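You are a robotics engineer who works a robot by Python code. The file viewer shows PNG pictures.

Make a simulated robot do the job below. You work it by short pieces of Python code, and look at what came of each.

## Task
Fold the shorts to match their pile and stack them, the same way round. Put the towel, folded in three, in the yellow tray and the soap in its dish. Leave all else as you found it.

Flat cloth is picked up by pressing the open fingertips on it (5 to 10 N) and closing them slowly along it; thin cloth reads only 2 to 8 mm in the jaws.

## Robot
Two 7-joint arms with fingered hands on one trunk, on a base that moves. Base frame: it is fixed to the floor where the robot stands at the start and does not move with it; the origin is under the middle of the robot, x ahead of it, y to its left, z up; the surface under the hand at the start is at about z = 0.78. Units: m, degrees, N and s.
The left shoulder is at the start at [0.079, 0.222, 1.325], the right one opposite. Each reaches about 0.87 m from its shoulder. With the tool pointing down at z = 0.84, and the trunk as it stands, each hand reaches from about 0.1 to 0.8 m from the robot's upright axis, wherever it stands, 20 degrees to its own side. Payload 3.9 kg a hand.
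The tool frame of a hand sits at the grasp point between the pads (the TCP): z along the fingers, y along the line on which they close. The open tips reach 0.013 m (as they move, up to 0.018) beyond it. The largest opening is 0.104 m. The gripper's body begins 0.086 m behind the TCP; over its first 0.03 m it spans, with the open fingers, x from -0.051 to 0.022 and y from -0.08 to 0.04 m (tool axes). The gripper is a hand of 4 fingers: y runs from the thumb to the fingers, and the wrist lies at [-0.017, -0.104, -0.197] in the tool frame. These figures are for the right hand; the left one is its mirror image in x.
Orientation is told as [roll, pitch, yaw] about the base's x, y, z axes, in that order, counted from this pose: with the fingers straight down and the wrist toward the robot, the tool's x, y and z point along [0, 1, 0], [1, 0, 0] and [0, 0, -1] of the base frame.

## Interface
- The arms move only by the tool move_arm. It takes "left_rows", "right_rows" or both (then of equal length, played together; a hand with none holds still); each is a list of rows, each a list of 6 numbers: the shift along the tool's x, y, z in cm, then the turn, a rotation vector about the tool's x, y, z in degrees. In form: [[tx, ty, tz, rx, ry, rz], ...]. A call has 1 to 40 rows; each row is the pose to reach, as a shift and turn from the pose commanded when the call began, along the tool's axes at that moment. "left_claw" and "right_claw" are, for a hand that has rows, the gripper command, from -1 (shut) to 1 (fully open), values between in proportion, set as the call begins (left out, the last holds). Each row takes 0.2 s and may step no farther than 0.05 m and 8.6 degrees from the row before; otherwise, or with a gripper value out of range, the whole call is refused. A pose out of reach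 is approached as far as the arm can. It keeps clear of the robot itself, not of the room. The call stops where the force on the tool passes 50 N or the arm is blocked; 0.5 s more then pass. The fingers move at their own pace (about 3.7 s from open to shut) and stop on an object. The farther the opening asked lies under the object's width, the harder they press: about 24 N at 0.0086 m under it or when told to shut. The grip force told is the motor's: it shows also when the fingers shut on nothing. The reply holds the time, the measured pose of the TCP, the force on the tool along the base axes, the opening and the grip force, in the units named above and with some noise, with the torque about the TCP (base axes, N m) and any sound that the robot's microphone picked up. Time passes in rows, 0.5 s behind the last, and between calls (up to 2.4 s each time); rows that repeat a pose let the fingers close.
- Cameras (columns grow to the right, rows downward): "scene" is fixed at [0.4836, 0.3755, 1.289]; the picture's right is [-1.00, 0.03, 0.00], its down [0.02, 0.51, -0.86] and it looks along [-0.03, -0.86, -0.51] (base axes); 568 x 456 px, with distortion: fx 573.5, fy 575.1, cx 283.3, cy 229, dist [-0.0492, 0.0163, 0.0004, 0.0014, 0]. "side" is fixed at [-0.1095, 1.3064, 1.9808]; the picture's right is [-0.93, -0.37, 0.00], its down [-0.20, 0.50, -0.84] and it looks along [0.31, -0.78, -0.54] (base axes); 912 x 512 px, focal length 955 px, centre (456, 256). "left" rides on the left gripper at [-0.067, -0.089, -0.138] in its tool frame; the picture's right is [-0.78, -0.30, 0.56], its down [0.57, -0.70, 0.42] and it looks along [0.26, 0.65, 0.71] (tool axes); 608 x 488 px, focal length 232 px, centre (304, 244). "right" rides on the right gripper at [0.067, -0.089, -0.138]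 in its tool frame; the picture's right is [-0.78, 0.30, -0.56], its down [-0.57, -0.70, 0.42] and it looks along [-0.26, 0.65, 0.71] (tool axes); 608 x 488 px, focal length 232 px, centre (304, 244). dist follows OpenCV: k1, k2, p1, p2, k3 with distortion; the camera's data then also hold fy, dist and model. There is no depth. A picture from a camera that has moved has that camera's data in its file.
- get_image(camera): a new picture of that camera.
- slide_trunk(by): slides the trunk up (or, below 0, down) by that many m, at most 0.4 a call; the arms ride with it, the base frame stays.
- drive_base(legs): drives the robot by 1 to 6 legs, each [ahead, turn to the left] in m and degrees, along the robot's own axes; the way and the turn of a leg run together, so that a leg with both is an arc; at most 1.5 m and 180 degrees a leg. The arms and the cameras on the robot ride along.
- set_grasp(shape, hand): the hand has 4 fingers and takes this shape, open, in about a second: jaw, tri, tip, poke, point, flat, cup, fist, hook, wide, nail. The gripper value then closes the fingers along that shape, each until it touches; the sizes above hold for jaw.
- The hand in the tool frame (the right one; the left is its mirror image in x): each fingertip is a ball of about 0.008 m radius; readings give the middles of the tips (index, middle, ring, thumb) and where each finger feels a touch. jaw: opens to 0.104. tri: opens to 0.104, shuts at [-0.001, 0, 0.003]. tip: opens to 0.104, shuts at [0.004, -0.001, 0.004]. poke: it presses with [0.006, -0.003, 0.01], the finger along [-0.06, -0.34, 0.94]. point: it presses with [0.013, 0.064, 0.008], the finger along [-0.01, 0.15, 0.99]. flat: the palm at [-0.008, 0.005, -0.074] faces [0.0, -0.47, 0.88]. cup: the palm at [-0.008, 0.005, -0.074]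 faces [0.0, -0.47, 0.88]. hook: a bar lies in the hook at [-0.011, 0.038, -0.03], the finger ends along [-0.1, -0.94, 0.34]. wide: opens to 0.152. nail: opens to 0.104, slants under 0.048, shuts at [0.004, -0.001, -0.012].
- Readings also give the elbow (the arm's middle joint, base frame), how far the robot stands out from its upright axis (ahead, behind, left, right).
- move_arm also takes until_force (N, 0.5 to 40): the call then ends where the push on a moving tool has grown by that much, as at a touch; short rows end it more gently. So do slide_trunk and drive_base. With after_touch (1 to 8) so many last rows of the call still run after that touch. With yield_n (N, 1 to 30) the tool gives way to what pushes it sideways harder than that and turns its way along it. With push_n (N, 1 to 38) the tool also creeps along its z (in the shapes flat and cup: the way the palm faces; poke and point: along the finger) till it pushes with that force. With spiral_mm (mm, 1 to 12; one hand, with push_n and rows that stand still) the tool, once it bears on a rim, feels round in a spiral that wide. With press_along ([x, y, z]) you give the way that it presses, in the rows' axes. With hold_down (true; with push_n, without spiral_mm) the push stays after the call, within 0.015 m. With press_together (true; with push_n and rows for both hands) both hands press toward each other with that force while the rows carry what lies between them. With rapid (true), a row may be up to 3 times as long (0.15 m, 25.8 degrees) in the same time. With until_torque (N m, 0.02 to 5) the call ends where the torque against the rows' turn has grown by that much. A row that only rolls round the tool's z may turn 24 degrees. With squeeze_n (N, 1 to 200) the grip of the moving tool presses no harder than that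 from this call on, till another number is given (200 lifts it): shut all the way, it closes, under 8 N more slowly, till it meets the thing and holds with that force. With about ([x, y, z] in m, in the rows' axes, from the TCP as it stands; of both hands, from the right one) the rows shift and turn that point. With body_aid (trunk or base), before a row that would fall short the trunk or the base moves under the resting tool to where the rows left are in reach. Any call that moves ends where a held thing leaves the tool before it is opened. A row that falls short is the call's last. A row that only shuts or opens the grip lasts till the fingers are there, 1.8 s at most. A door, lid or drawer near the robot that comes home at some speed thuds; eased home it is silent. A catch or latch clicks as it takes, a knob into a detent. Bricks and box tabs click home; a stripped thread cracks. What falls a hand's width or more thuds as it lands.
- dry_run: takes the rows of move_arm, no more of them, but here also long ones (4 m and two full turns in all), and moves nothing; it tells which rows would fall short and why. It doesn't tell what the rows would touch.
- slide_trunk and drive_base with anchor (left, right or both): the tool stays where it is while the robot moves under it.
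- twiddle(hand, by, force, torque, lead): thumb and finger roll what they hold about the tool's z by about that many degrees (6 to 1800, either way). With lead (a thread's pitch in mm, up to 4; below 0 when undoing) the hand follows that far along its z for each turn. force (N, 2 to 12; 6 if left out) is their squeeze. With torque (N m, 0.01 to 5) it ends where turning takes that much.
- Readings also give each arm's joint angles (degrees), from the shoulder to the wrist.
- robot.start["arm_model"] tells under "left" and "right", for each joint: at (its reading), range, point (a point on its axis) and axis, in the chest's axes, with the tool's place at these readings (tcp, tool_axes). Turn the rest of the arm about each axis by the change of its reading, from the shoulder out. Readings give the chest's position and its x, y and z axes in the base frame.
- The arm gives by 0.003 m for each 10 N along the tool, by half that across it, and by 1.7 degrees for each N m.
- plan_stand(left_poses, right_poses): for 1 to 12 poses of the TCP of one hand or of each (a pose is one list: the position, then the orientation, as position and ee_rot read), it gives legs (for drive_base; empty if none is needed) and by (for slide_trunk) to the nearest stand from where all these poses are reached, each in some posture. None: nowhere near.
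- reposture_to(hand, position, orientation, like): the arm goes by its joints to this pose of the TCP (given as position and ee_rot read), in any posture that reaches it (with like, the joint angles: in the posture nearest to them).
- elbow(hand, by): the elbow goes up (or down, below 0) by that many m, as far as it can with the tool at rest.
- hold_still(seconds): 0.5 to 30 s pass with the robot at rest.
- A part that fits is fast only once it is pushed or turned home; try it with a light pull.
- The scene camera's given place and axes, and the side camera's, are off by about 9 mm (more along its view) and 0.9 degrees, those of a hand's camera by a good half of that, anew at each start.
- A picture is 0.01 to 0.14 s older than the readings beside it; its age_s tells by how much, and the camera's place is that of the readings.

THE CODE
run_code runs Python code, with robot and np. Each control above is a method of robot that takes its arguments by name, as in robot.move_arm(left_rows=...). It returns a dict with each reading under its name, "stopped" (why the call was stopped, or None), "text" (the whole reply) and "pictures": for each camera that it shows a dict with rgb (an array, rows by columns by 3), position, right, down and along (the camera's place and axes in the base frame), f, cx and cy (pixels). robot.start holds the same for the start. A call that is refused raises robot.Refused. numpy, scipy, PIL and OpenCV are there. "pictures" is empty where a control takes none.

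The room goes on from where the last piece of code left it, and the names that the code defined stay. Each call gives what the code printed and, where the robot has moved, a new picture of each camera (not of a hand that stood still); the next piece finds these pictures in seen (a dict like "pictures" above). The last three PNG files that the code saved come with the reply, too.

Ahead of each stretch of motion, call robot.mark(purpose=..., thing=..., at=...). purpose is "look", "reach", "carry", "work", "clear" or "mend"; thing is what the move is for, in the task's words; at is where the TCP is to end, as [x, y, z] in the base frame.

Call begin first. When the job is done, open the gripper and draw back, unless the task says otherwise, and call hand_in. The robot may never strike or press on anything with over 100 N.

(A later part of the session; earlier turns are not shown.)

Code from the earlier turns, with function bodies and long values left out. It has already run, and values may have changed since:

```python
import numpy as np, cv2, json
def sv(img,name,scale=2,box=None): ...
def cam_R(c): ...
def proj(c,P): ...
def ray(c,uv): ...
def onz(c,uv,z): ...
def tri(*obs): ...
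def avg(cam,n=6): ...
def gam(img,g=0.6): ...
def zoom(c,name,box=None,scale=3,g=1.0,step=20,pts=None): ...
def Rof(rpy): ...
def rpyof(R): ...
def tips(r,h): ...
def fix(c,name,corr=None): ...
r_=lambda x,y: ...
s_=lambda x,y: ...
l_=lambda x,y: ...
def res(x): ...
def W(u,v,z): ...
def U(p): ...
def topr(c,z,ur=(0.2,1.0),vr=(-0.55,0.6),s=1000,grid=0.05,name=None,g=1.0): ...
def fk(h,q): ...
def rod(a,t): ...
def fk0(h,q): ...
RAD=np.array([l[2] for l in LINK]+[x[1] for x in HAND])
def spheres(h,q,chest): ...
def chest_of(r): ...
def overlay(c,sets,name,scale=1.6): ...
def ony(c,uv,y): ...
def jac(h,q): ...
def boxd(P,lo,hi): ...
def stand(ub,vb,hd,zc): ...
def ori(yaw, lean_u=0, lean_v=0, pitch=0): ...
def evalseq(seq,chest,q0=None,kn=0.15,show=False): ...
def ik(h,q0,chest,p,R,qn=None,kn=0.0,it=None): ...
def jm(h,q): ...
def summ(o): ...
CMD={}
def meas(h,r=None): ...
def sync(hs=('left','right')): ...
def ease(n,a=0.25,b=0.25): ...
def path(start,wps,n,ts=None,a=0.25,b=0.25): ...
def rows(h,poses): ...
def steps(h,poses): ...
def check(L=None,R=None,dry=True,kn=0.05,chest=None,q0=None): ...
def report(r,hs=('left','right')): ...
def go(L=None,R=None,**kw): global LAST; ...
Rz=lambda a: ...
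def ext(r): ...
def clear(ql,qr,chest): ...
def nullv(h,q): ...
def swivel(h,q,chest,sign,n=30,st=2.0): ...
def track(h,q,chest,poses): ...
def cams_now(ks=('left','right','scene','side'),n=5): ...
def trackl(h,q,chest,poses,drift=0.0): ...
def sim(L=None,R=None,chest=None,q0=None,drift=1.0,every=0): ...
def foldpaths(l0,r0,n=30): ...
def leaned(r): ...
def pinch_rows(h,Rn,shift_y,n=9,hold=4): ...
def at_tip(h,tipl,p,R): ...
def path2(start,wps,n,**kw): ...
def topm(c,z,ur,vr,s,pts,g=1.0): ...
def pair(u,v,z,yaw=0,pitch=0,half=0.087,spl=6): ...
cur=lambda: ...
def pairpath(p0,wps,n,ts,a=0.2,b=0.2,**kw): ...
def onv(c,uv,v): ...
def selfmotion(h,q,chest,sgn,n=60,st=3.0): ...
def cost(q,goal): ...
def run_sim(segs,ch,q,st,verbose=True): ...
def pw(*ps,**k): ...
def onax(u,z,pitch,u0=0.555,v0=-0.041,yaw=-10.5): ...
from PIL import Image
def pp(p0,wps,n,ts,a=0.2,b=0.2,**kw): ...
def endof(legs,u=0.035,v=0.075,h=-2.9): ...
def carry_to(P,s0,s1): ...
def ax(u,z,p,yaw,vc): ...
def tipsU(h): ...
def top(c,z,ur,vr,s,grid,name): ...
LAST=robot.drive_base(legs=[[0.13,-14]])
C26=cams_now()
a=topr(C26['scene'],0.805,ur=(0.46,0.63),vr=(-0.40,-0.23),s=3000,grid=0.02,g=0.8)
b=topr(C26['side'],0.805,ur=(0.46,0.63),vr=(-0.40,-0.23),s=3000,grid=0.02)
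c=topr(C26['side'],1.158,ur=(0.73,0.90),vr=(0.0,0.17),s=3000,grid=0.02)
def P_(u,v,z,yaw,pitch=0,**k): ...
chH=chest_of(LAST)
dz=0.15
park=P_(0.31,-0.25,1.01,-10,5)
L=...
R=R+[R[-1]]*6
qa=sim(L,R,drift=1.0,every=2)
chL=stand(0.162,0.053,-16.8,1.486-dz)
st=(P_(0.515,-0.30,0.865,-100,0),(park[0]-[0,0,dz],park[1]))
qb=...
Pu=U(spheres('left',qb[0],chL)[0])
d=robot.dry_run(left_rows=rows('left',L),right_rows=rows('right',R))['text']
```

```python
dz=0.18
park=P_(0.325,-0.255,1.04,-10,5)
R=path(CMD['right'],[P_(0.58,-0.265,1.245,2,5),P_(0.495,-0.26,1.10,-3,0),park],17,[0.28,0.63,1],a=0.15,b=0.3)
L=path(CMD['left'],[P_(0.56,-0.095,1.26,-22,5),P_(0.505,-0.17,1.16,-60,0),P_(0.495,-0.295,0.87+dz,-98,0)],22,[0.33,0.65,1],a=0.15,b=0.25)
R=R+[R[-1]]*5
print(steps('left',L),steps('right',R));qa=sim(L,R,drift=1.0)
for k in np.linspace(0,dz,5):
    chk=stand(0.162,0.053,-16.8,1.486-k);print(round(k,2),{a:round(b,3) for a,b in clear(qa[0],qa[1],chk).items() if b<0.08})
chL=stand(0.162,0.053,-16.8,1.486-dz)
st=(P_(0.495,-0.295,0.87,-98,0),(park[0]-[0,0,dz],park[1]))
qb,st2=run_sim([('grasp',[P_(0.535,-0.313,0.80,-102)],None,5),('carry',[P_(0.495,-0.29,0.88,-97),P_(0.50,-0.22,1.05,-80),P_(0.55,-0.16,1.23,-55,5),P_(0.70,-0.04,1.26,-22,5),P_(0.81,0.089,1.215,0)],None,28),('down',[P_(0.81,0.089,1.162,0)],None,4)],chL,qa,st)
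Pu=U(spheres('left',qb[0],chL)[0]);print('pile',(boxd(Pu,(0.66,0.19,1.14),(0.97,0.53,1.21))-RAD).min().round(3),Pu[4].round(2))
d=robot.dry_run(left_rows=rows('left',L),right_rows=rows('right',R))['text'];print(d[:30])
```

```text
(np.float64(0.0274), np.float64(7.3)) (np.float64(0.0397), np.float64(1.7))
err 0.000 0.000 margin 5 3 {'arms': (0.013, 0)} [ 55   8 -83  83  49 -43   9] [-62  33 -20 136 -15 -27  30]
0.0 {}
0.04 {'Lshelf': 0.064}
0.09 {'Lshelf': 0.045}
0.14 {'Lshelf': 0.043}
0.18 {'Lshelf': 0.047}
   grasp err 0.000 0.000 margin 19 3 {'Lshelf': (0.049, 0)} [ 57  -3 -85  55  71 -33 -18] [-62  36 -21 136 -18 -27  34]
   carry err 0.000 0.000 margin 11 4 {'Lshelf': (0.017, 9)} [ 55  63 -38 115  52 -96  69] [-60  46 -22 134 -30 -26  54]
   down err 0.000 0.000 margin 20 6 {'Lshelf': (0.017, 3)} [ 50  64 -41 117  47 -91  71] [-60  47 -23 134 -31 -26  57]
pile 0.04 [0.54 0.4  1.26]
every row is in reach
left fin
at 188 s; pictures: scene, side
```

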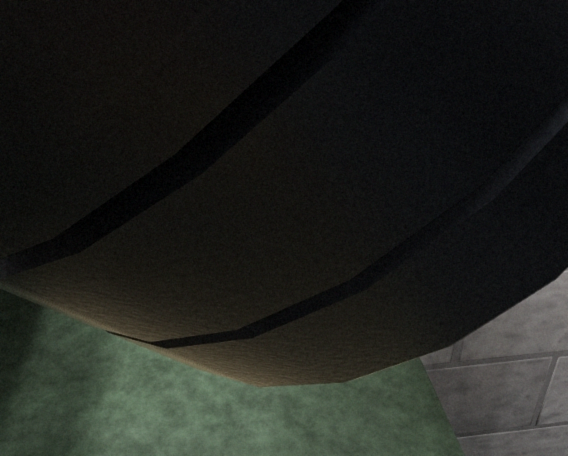

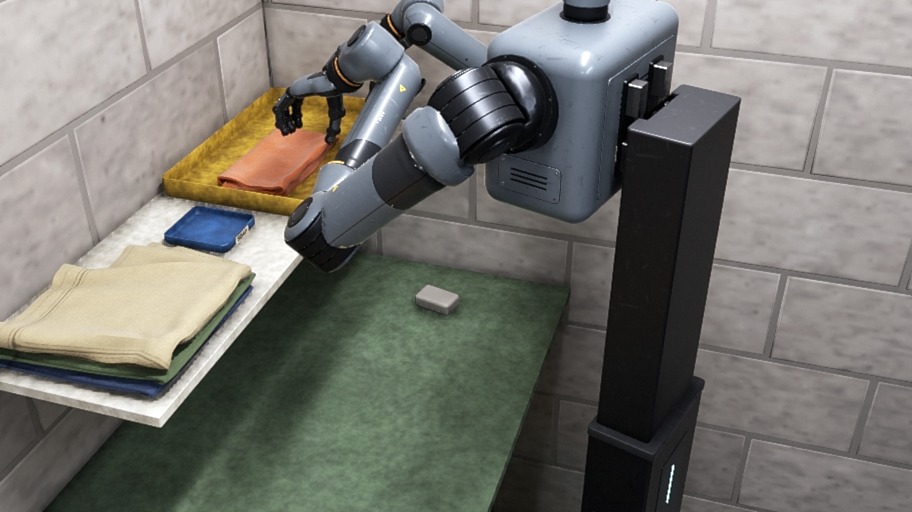

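```python
robot.mark(purpose='reach',thing='soap',at=[float(x) for x in W(0.535,-0.313,0.80)])
r=go(L,R,left_claw=0.63,right_claw=1)
ok=r['stopped'] is None
for k in np.linspace(0,dz,7):
    c_=chest_of(r);cl=clear(r['left_joint angles'],r['right_joint angles'],(c_[0],np.array(c_[1])-[0,0,k]))
    print(round(k,2),{a:round(b,3) for a,b in cl.items() if b<0.08});ok&=min(cl.values())>0.025
if ok:
    LAST=robot.slide_trunk(by=-dz);sync();report(LAST)
    C29=cams_now()
    tp=tipsU('left')
    ims=[topm(C29[k],0.803,(0.42,0.66),(-0.43,-0.19),2400,tp,g=0.8) for k in('left','right','scene')]
    Image.fromarray(np.hstack(ims)).save('a_top.png')
```

```text
t 193.1 stopped: None | base [0.155, 0.066, -11.7] chest [0.162 0.053 1.486] hd -16.8
left uvz [ 0.4947 -0.2958  1.051 ] rpy [  0.   -0.3 -97.7] F [0.0, -0.1, 0.0] gap 0.0851 grip 0.1 q [ 50   7 -79  82  47 -46   5] elbow [0.51 0.15 1.3 ]
right uvz [ 0.3262 -0.2555  1.0385] rpy [  0.1  -5.  -10. ] F [1.0, 0.2, 0.0] gap 0.1006 grip 0.0 q [-63  25 -19 138  -6 -29  14] elbow [-0.11 -0.17  1.36]
{}
["left joints allow a turn about the tool's z of: [60.0, -60.0]", "right joints allow a turn about the tool's z of: [40.0, -60.0]", 'stops so far: 2']
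0.0 {}
0.03 {'Lshelf': 0.073}
0.06 {'Lshelf': 0.056}
0.09 {'Lshelf': 0.046}
0.12 {'Lshelf': 0.044}
0.15 {'Lshelf': 0.046}
0.18 {'Lshelf': 0.057}
t 195.9 stopped: None | base [0.155, 0.066, -11.7] chest [0.161 0.053 1.306] hd -16.8
left uvz [ 0.4948 -0.2963  0.8716] rpy [  0.   -0.3 -97.6] F [0.0, -0.1, -0.1] gap 0.0851 grip 0.0 q [ 51   7 -79  83  47 -46   6] elbow [0.51 0.15 1.13]
right uvz [ 0.3253 -0.255   0.8596] rpy [  0.1  -5.  -10. ] F [1.0, -0.1, -0.3] gap 0.1006 grip 0.0 q [-63  25 -19 138  -6 -29  13] elbow [-0.11 -0.17  1.18]
{'Lshelf': 0.056}
['stops so far: 2']
at 196 s; pictures: scene, right, left, side, a_top.png
```

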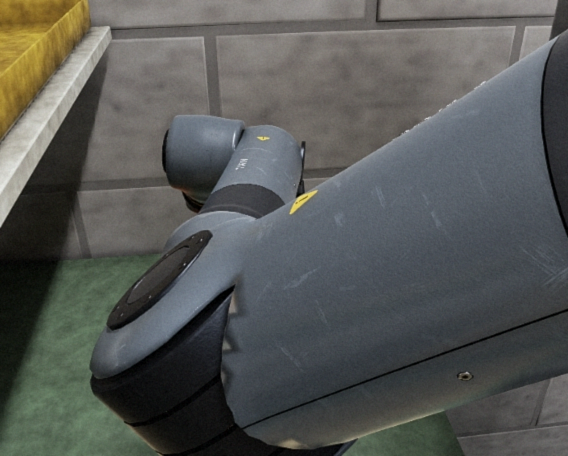

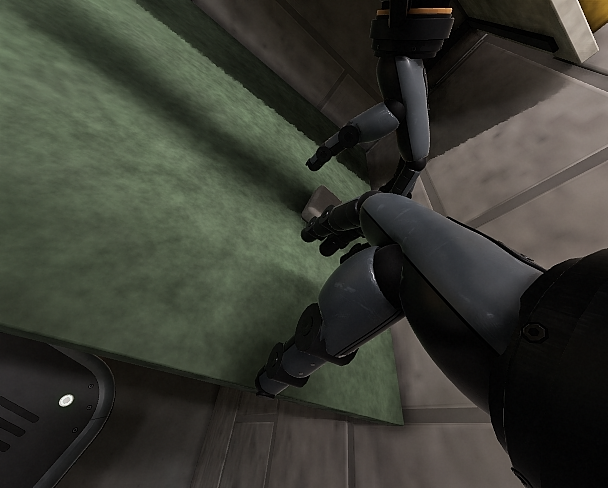

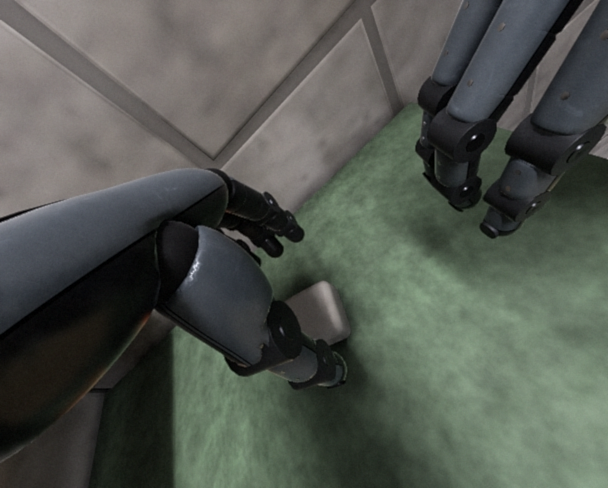

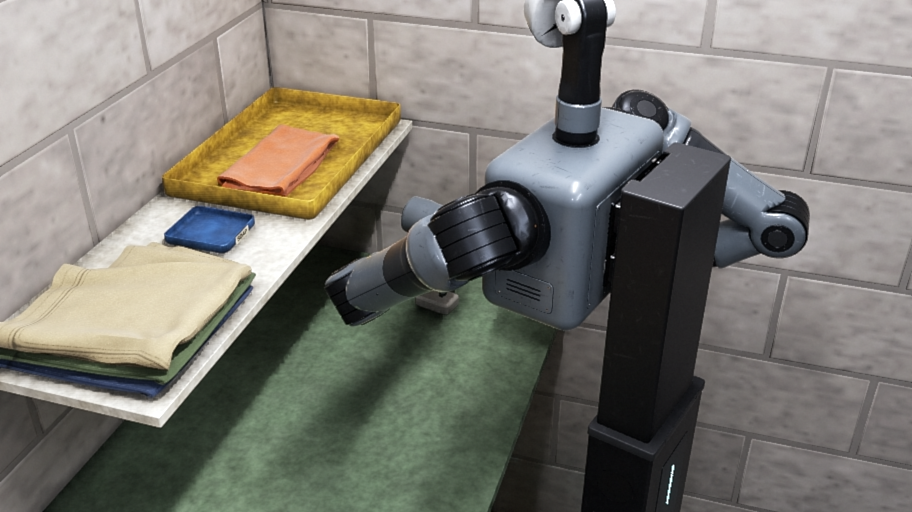

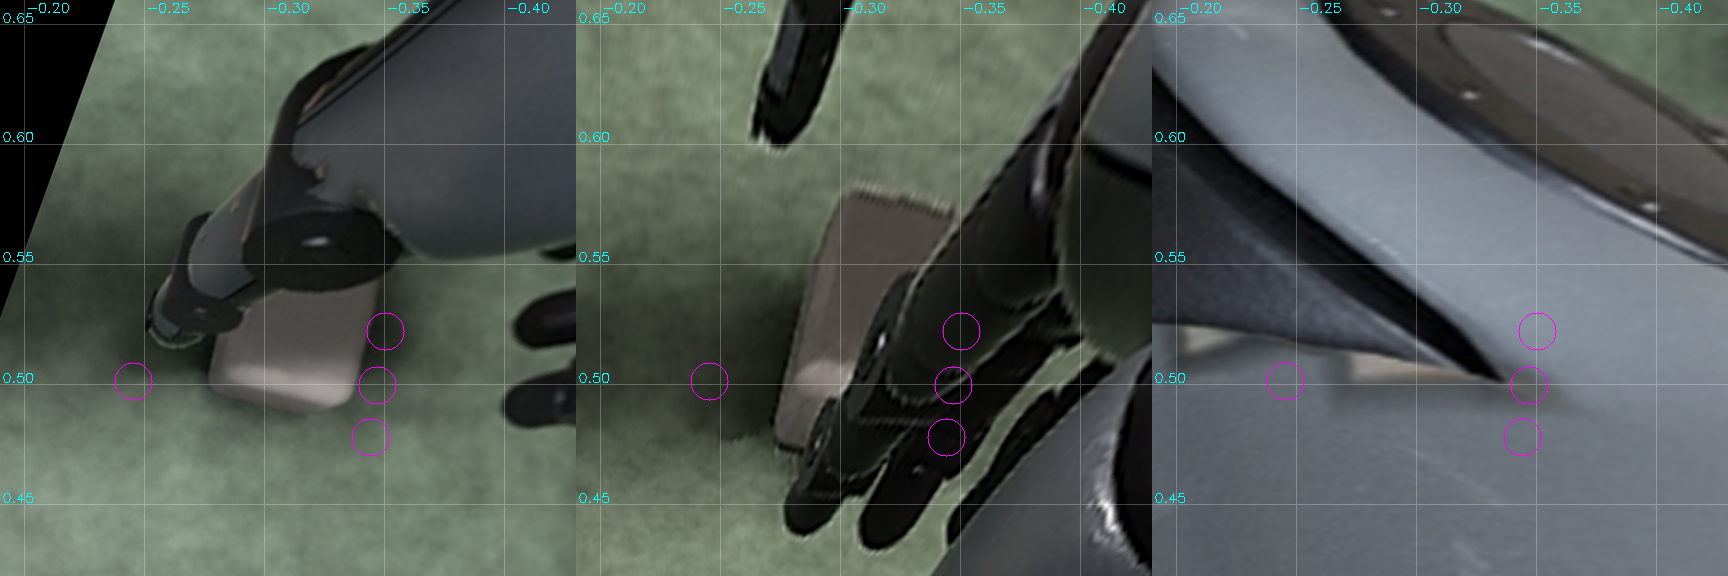

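```python
GS=P_(0.534,-0.315,0.799,-102)
L=path(CMD['left'],[P_(0.528,-0.313,0.836,-101.5),GS],8,[0.55,1],a=0.25,b=0.4)
print(steps('left',L));sim(L,None,drift=1.0)
d=robot.dry_run(left_rows=rows('left',L))['text'];print(d[:30])
if d.startswith('every row'):
    r=go(L)
    F=r['left_contact_force']
    if r['stopped'] is None and np.linalg.norm(F)<2.5:
        r=go([CMD['left']]*2,left_claw=-1,squeeze_n=14)
        print([(k,r[k]) for k in r if 'touch' in k or 'fingertips' in k])
    C30=cams_now()
    zoom(C30['left'],'a_l.png',box=(200,160,460,400),scale=4,g=0.6)
    zoom(C30['right'],'a_r.png',box=(240,120,440,280),scale=5,g=0.6)
```

```text
(np.float64(0.0156), np.float64(1.4))
err 0.000 0.000 margin 18 2 {'Lshelf': (0.048, 1)} [ 54  -5 -81  54  68 -35 -20] [-63  25 -19 138  -6 -29  13]
every row is in reach
left fin
t 197.8 stopped: None | base [0.155, 0.066, -11.7] chest [0.161 0.053 1.306] hd -16.8
left uvz [ 0.5332 -0.3146  0.7982] rpy [  -0.3    0.3 -102.3] F [0.1, 0.1, -0.1] gap 0.0851 grip 0.0 q [ 58  -4 -86  54  74 -33 -19] elbow [0.49 0.09 1.15]
{}
["left joints allow a turn about the tool's z of: [0.0, 0.0]", 'stops so far: 2']
t 200.1 stopped: None | base [0.155, 0.066, -11.7] chest [0.161 0.053 1.306] hd -16.8
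left uvz [ 0.5334 -0.3144  0.7978] rpy [  -0.3    0.3 -102.3] F [0.0, -0.1, -0.1] gap 0.0493 grip 13.9 q [ 58  -4 -86  54  74 -33 -19] elbow [0.49 0.09 1.15]
{}
['left_mean force: [0.09, 0.09, -0.05]', 'left_touch: [[-0.0095, 0.0272, 0.0035], [0.0112, 0.027, 0.0038], [0.0309, 0.0271, 0.0004], [-0.0003, -0.0276, 0.003]]', 'right_mean force: [0.82, 0.14, -0.2]', "left joints allow a turn about the tool's z of: [0.0, 0.0]", 'stops so far: 2']
[('left_fingertips', [[-0.0097, 0.0323, 0.0042], [0.0118, 0.0326, 0.0044], [0.0328, 0.0319, -0.0001], [0.0006, -0.0342, 0.0028]]), ('left_touch', [[-0.0095, 0.0272, 0.0035], [0.0112, 0.027, 0.0038], [0.0309, 0.0271, 0.0004], [-0.0003, -0.0276, 0.003]]), ('right_fingertips', [[0.0119, 0.0583, 0.002], [-0.0113, 0.0601, 0.0044], [-0.0356, 0.0598, 0.0009], [0.0001, -0.06, 0.001]])]
at 200 s; pictures: scene, left, side, a_l.png, a_r.png
```

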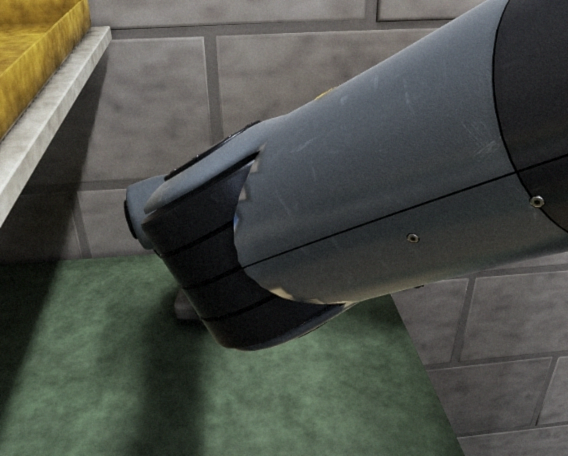

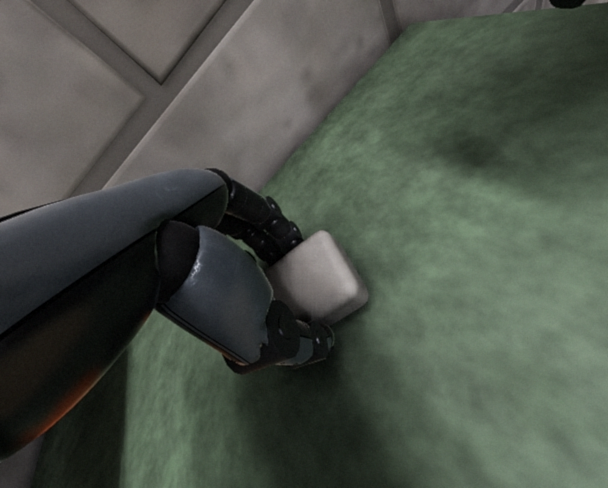

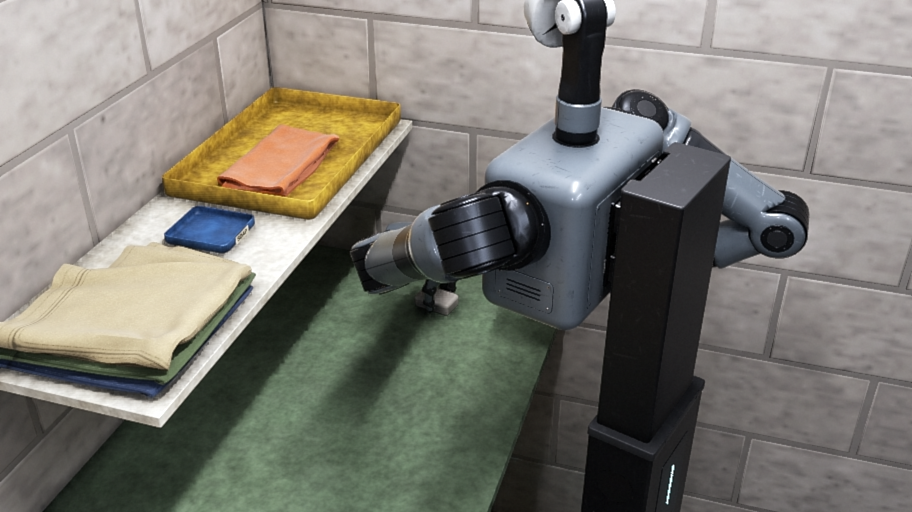

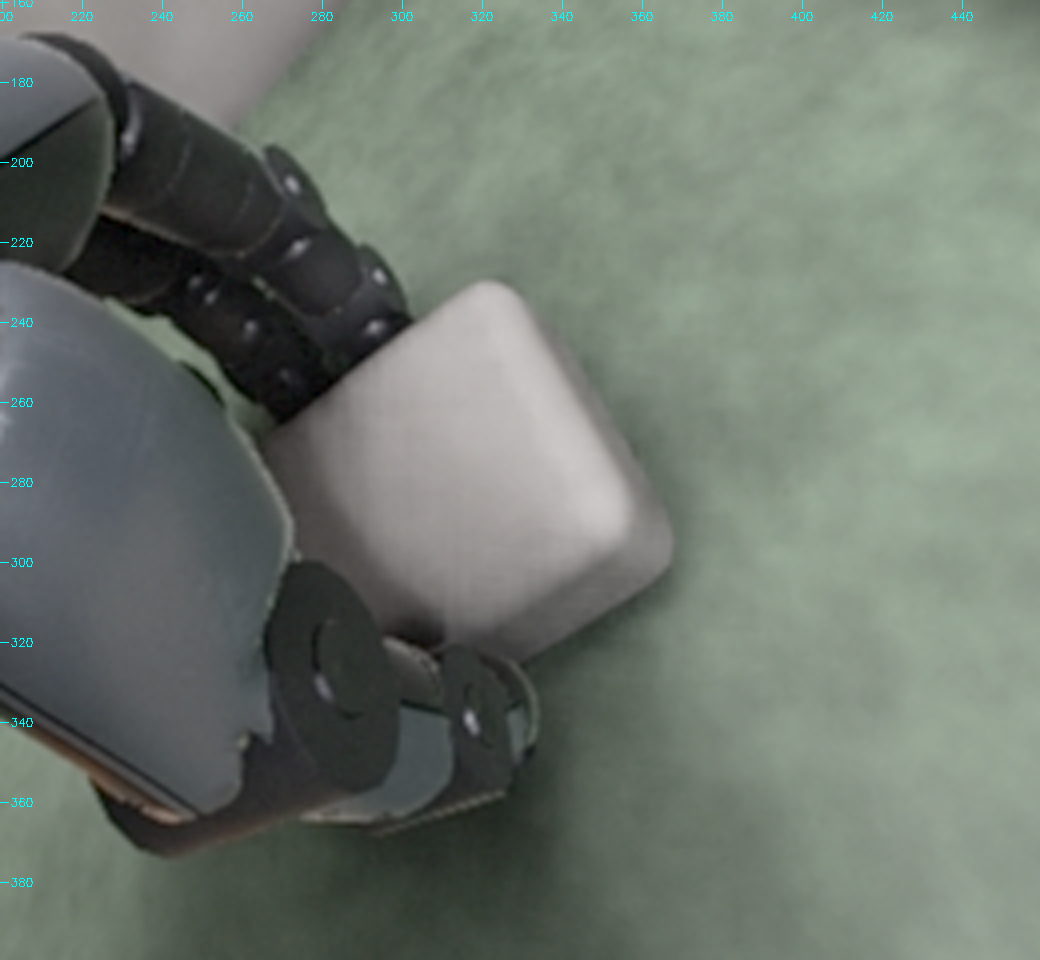

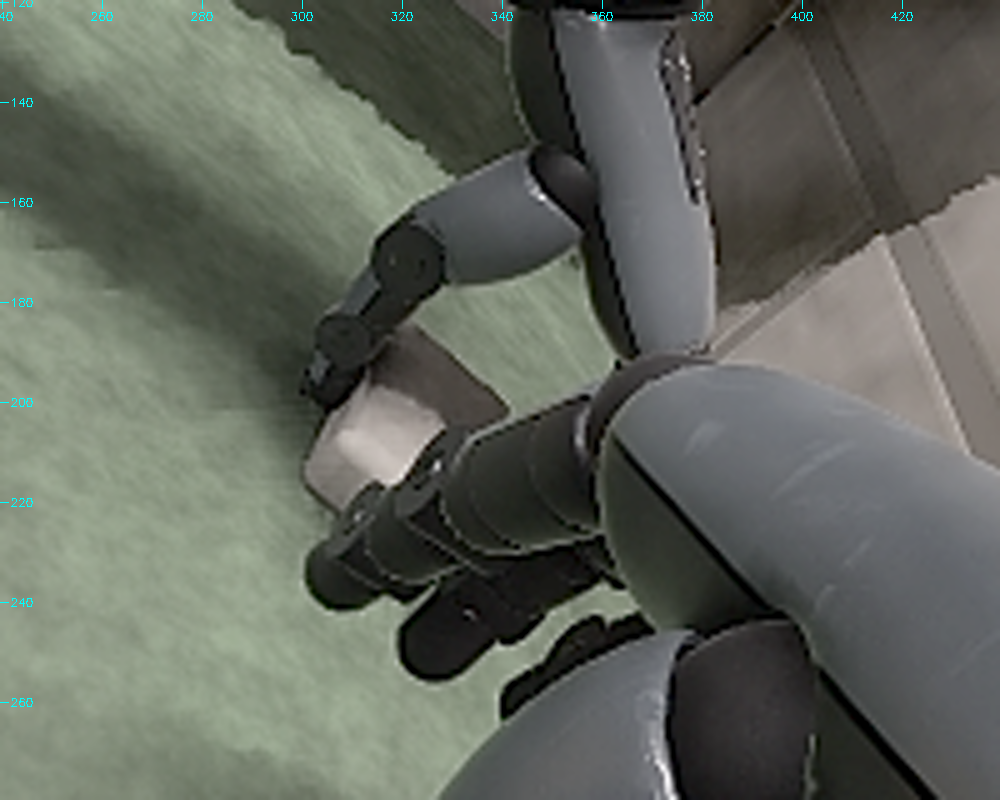

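```python
HD=P_(0.808,0.083,1.205,0)
wp=[P_(0.522,-0.31,0.83,-101),P_(0.478,-0.285,0.91,-96),P_(0.485,-0.225,1.06,-80),P_(0.545,-0.16,1.225,-55,4),P_(0.70,-0.035,1.258,-22,4),HD]
L=path(CMD['left'],wp,30,a=0.15,b=0.25)
print(steps('left',L));qq=sim(L,None,drift=1.0,every=3)
tr=trackl('left',LAST['left_joint angles'],chest_of(LAST),L,1.0)
SP=[U(spheres('left',x[0],chest_of(LAST))[0]) for x in tr]
pl=min(float((boxd(P,(0.66,0.19,1.14),(0.97,0.53,1.21))-RAD).min()) for P in SP);tr_=min(float((boxd(P,(0.664,-0.455,1.14),(0.96,-0.01,1.18))-RAD).min()) for P in SP)
sh=min(clear(x[0],LAST['right_joint angles'],chest_of(LAST))['Lshelf'] for x in tr);ar=min(clear(x[0],LAST['right_joint angles'],chest_of(LAST))['arms'] for x in tr)
print('pile',pl,'tray',tr_,'shelf',sh,'arms',ar)
d=robot.dry_run(left_rows=rows('left',L))['text'];print(d[:30])
if d.startswith('every row') and min(pl,tr_,sh,ar)>0.028:
    robot.mark(purpose='carry',thing='soap',at=[float(x) for x in W(0.81,0.083,1.162)])
    r=go(L);print([(k,r[k]) for k in r if 'touch' in k])
    C31=cams_now()
    zoom(C31['side'],'a_s.png',box=(140,130,340,290),scale=6,g=0.9,step=10)
    tp=tipsU('left')
    ims=[topm(C31[k],1.158,(0.70,0.92),(-0.02,0.20),2700,tp,g=0.7) for k in('left','side')]
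    Image.fromarray(np.hstack(ims)).save('a_top.png')
```

```text
(np.float64(0.0383), np.float64(5.7))
0 [ 58  -3 -87  57  71 -32 -15] [-63  25 -19 138  -6 -29  13] e 0.000 0.000 {}
3 [ 59   8 -87  81  53 -39  10] [-63  25 -19 138  -6 -29  13] e 0.000 0.000 {'Lshelf': 0.04}
6 [ 60  18 -82 103  44 -52  27] [-63  25 -19 138  -6 -29  13] e 0.000 0.000 {'Lshelf': 0.022}
9 [ 62  26 -74 119  43 -66  41] [-63  25 -19 138  -6 -29  13] e 0.000 0.000 {'Lshelf': 0.021}
12 [ 67  32 -63 130  49 -80  53] [-63  25 -19 138  -6 -29  13] e 0.000 0.000 {'Lshelf': 0.042}
15 [ 71  38 -53 133  54 -90  62] [-63  25 -19 138  -6 -29  13] e 0.000 0.000 {}
18 [ 70  47 -47 133  56 -95  67] [-63  25 -19 138  -6 -29  13] e 0.000 0.000 {}
21 [ 68  56 -44 128  57 -97  70] [-63  25 -19 138  -6 -29  13] e 0.000 0.000 {}
24 [ 63  63 -43 123  56 -95  71] [-63  25 -19 138  -6 -29  13] e 0.000 0.000 {}
27 [ 60  66 -44 118  55 -92  72] [-63  25 -19 138  -6 -29  13] e 0.000 0.000 {}
err 0.000 0.000 margin 10 2 {'Lshelf': (0.019, 8)} [ 60  67 -45 116  54 -92  72] [-63  25 -19 138  -6 -29  13]
pile 0.008431666333024224 tray 0.06765249949769145 shelf 0.01896456504787561 arms 0.07702596455428762
every row is in reach
left fin
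at 200 s; pictures: scene, side
```

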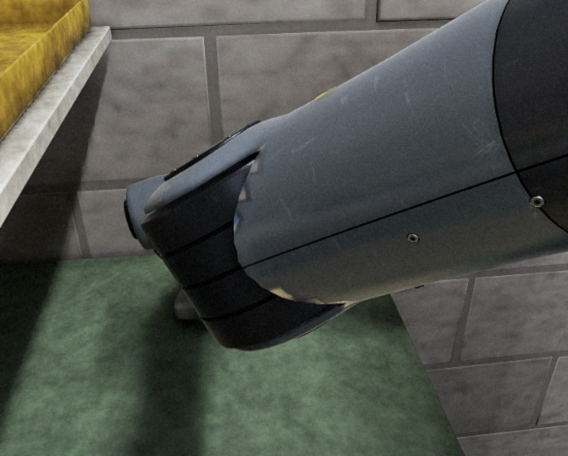

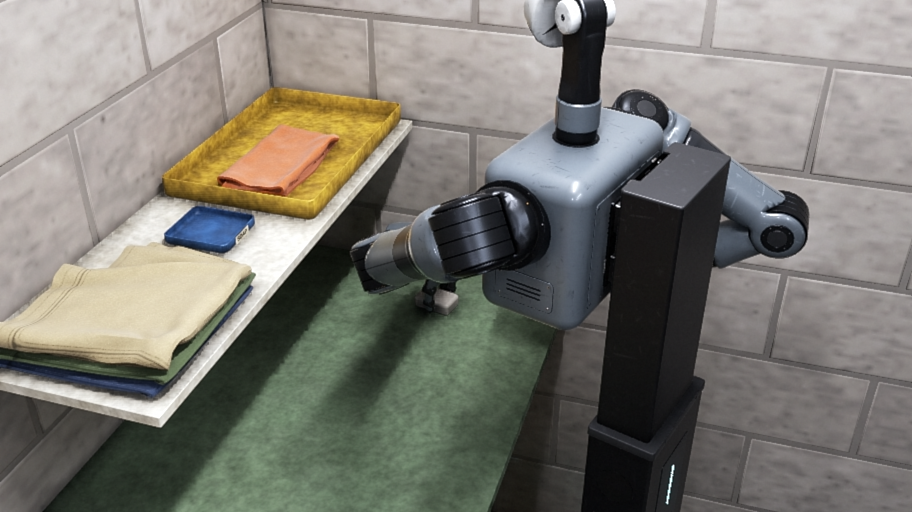

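```python
L=path(CMD['left'],[P_(0.526,-0.312,0.825,-101),P_(0.485,-0.285,0.875,-96)],6,[0.33,1],a=0.35,b=0.35)
print(steps('left',L));qq=sim(L,None,drift=1.0)
d=robot.dry_run(left_rows=rows('left',L))['text'];print(d[:30])
assert d.startswith('every row')
robot.mark(purpose='carry',thing='soap',at=[float(x) for x in W(0.81,0.083,1.162)])
r=go(L);print([(k,r[k]) for k in r if 'touch' in k])
ok=r['stopped'] is None and r['left_finger_gap']>0.045
for k in np.linspace(0,0.175,7):
    c_=chest_of(r);cl=clear(r['left_joint angles'],r['right_joint angles'],(c_[0],np.array(c_[1])+[0,0,k]))
    print(round(k,2),{a:round(b,3) for a,b in cl.items() if b<0.08});ok&=min(cl.values())>0.022
assert ok
LAST=robot.slide_trunk(by=0.175);sync();report(LAST)
wp=[P_(0.495,-0.20,1.17,-72),P_(0.575,-0.11,1.25,-45,3),P_(0.71,-0.005,1.25,-18,3),HD]
L=path(CMD['left'],wp,22,a=0.18,b=0.28)
print(steps('left',L));qq=sim(L,None,drift=1.0)
def clr(L):
    tr=trackl('left',LAST['left_joint angles'],chest_of(LAST),L,1.0)
    SP=[U(spheres('left',x[0],chest_of(LAST))[0]) for x in tr]
    pl=min(float((boxd(P,(0.66,0.19,1.14),(0.97,0.53,1.21))-RAD).min()) for P in SP);tr_=min(float((boxd(P,(0.664,-0.455,1.14),(0.96,-0.01,1.18))-RAD).min()) for P in SP)
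    cs=[clear(x[0],LAST['right_joint angles'],chest_of(LAST)) for x in tr]
    o=dict(pile=pl,tray=tr_,shelf=min(c['Lshelf'] for c in cs),arms=min(c['arms'] for c in cs));print({k:round(v,3) for k,v in o.items()});return min(o.values())
m=clr(L)
d=robot.dry_run(left_rows=rows('left',L))['text'];print(d[:30])
if d.startswith('every row') and m>0.028:
    r=go(L);print([(k,r[k]) for k in r if 'touch' in k])
    C31=cams_now()
    zoom(C31['side'],'a_s.png',box=(140,130,340,290),scale=6,g=0.9,step=10)
    tp=tipsU('left')
    ims=[topm(C31[k],1.158,(0.70,0.92),(-0.02,0.20),2700,tp,g=0.7) for k in('left','side')]
    Image.fromarray(np.hstack(ims)).save('a_top.png')
```

```text
(np.float64(0.0229), np.float64(1.8))
err 0.000 0.000 margin 20 2 {'Lshelf': (0.037, 5)} [ 57  11 -86  88  45 -42  18] [-63  25 -19 138  -6 -29  13]
every row is in reach
left fin
t 201.8 stopped: None | base [0.155, 0.066, -11.7] chest [0.162 0.053 1.307] hd -16.8
left uvz [ 0.485  -0.2845  0.8743] rpy [  0.    0.3 -96.4] F [0.2, -0.1, -1.9] gap 0.0493 grip 13.9 q [ 59  12 -89  88  47 -40  19] elbow [0.54 0.16 1.16]
{'Lshelf': 0.033}
['left_touch: [[-0.0099, 0.0266, 0.0033], [0.0106, 0.0271, 0.0034], [0.0327, 0.0267, 0.0004], [0.0008, -0.0286, 0.0037]]', "left joints allow a turn about the tool's z of: [70.0, -70.0]", 'stops so far: 2']
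[('left_touch', [[-0.0099, 0.0266, 0.0033], [0.0106, 0.0271, 0.0034], [0.0327, 0.0267, 0.0004], [0.0008, -0.0286, 0.0037]])]
0.0 {'arms': 0.08, 'Lshelf': 0.033}
0.03 {'arms': 0.08, 'Lshelf': 0.043}
0.06 {'arms': 0.08, 'Lshelf': 0.057}
0.09 {'arms': 0.08, 'Lshelf': 0.06}
0.12 {'arms': 0.08, 'Lshelf': 0.07}
0.15 {'arms': 0.08}
0.18 {'arms': 0.08}
t 204.3 stopped: None | base [0.155, 0.066, -11.7] chest [0.162 0.053 1.481] hd -16.8
left uvz [ 0.4844 -0.2837  1.0487] rpy [  0.    0.4 -96.5] F [-0.2, 0.2, -1.5] gap 0.0492 grip 14.1 q [ 59  12 -89  88  47 -40  20] elbow [0.54 0.16 1.34]
right uvz [ 0.3261 -0.2552  1.0331] rpy [  0.2  -5.1 -10. ] F [0.9, 0.3, -0.1] gap 0.1006 grip 0.0 q [-63  25 -19 138  -6 -29  13] elbow [-0.11 -0.17  1.35]
{}
['left_touch: [[-0.01, 0.0272, 0.0043], [0.0105, 0.0276, 0.0043], [0.0324, 0.0266, -0.0002], [-0.0017, -0.0285, 0.003]]', 'stops so far: 2']
(np.float64(0.0361), np.float64(6.4))
err 0.000 0.000 margin 8 2 {} [ 45  63 -57 113  35 -76  80] [-63  25 -19 138  -6 -29  13]
{'pile': 0.072, 'tray': 0.066, 'shelf': 0.06, 'arms': 0.079}
every row is in reach
left fin
t 209.2 stopped: None | base [0.155, 0.066, -11.7] chest [0.162 0.053 1.481] hd -16.8
left uvz [0.8072 0.0852 1.2036] rpy [-0.3  0.1  0.2] F [0.1, -0.1, -1.3] gap 0.049 grip 13.5 q [ 41  60 -53 113  33 -78  78] elbow [0.52 0.4  1.39]
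{'Lshelf': 0.059}
['left_touch: [[-0.0101, 0.0274, 0.0042], [0.0114, 0.027, 0.0037], [0.0322, 0.0263, -0.0001], [0.0005, -0.0274, 0.0031]]', "left joints allow a turn about the tool's z of: [230.0, -100.0]", 'stops so far: 2']
[('left_touch', [[-0.0101, 0.0274, 0.0042], [0.0114, 0.027, 0.0037], [0.0322, 0.0263, -0.0001], [0.0005, -0.0274, 0.0031]])]
at 209 s; pictures: scene, right, left, side, a_s.png, a_top.png
```

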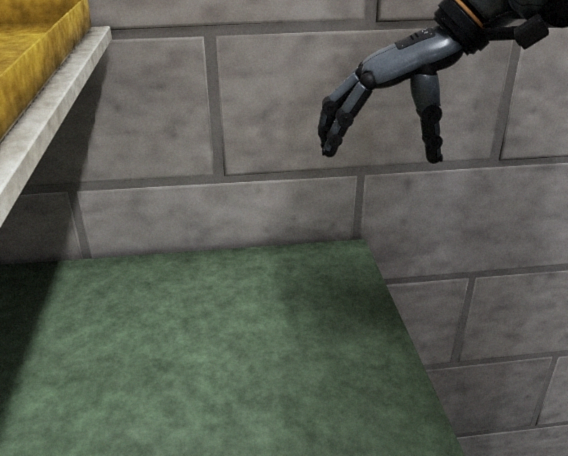

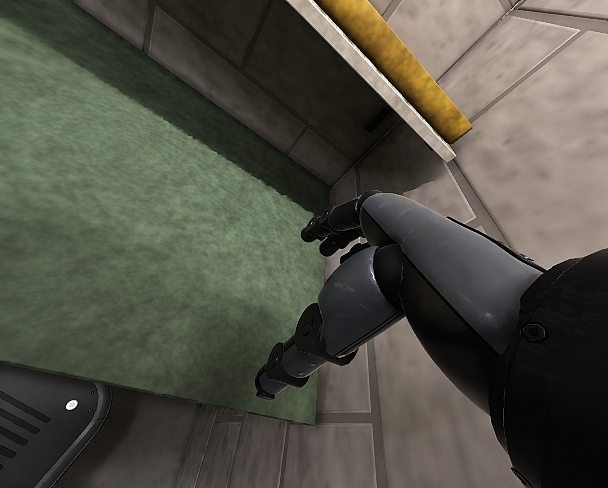

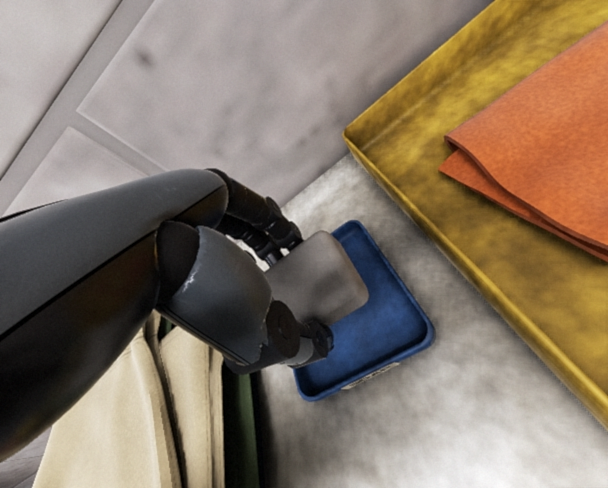

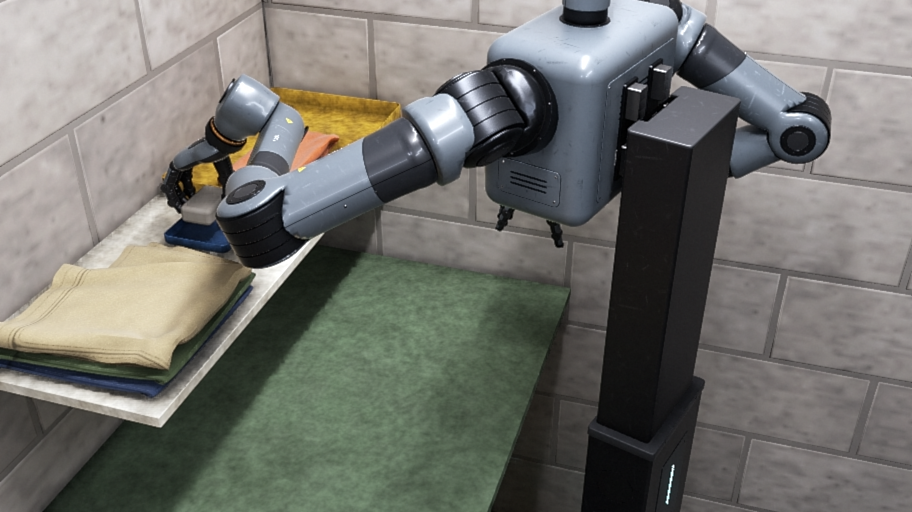

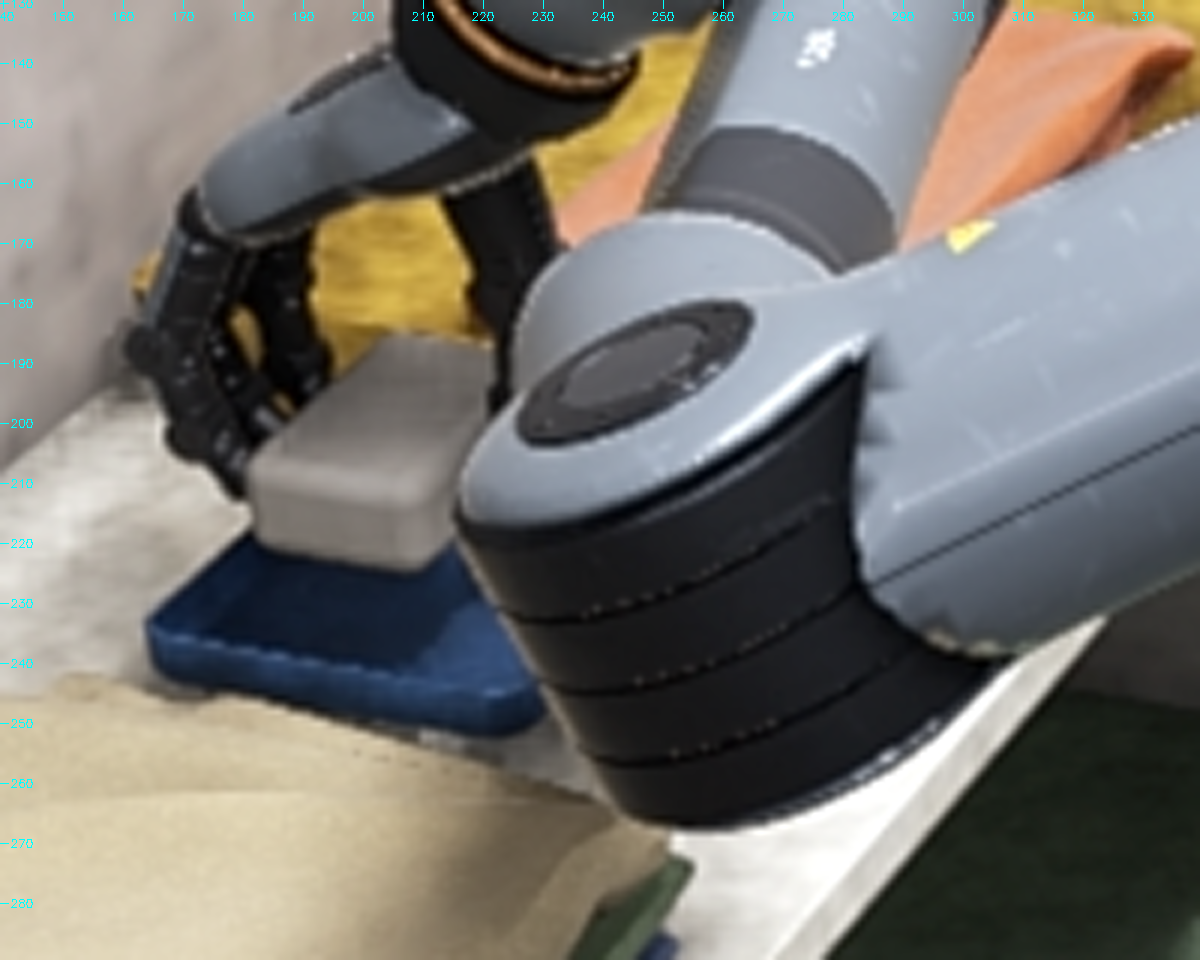

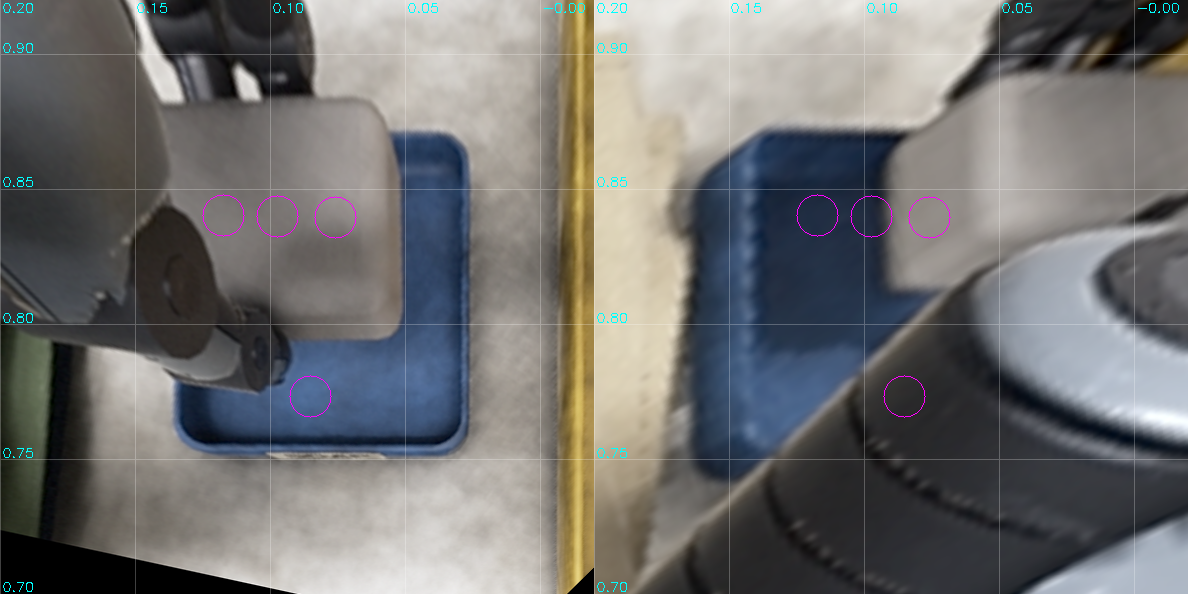

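```python
sync()
pts=[(0.810,0.082,1.196),(0.8125,0.0795,1.186),(0.813,0.079,1.176),(0.813,0.079,1.169),(0.813,0.079,1.165),(0.813,0.079,1.162),(0.813,0.079,1.159),(0.813,0.079,1.156),(0.813,0.079,1.153)]
L=[P_(*p,0) for p in pts]
clr(L)
r=go(L,until_force=3);print([(k,r[k]) for k in r if 'touch' in k or 'torque' in k])
C32=cams_now(('left','side'))
zoom(C32['left'],'a_l.png',box=(200,140,500,440),scale=3,g=0.7)
zoom(C32['side'],'a_s.png',box=(140,150,300,290),scale=6,g=0.9,step=10)
```

```text
{'pile': 0.066, 'tray': 0.073, 'shelf': 0.008, 'arms': 0.271}
t 212.0 stopped: stopped in row 8 (left hand): the force on the tool changed by as much as was asked; the commanded pose now lies on the row's line, as far along as the tool got | base [0.155, 0.066, -11.7] chest [0.162 0.053 1.481] hd -16.8
left uvz [0.8137 0.0781 1.1613] rpy [0.2 0.1 0.2] F [0.1, 0.3, -0.4] gap 0.049 grip 14.2 q [ 40  56 -56 107  28 -74  78] elbow [0.52 0.39 1.37]
{'Lshelf': 0.016}
['left_touch: [[-0.0109, 0.0277, 0.004], [0.011, 0.0266, 0.0045], [0.0327, 0.0266, 0.001], [0.0, -0.028, 0.0032]]', "left joints allow a turn about the tool's z of: [170.0, -110.0]", 'stops so far: 2']
[('left_torque', [-0.04, 0.08, -0.03]), ('left_touch', [[-0.0109, 0.0277, 0.004], [0.011, 0.0266, 0.0045], [0.0327, 0.0266, 0.001], [0.0, -0.028, 0.0032]]), ('right_torque', [-0.01, 0.12, 0.01])]
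at 212 s; pictures: scene, left, side, a_l.png, a_s.png
```

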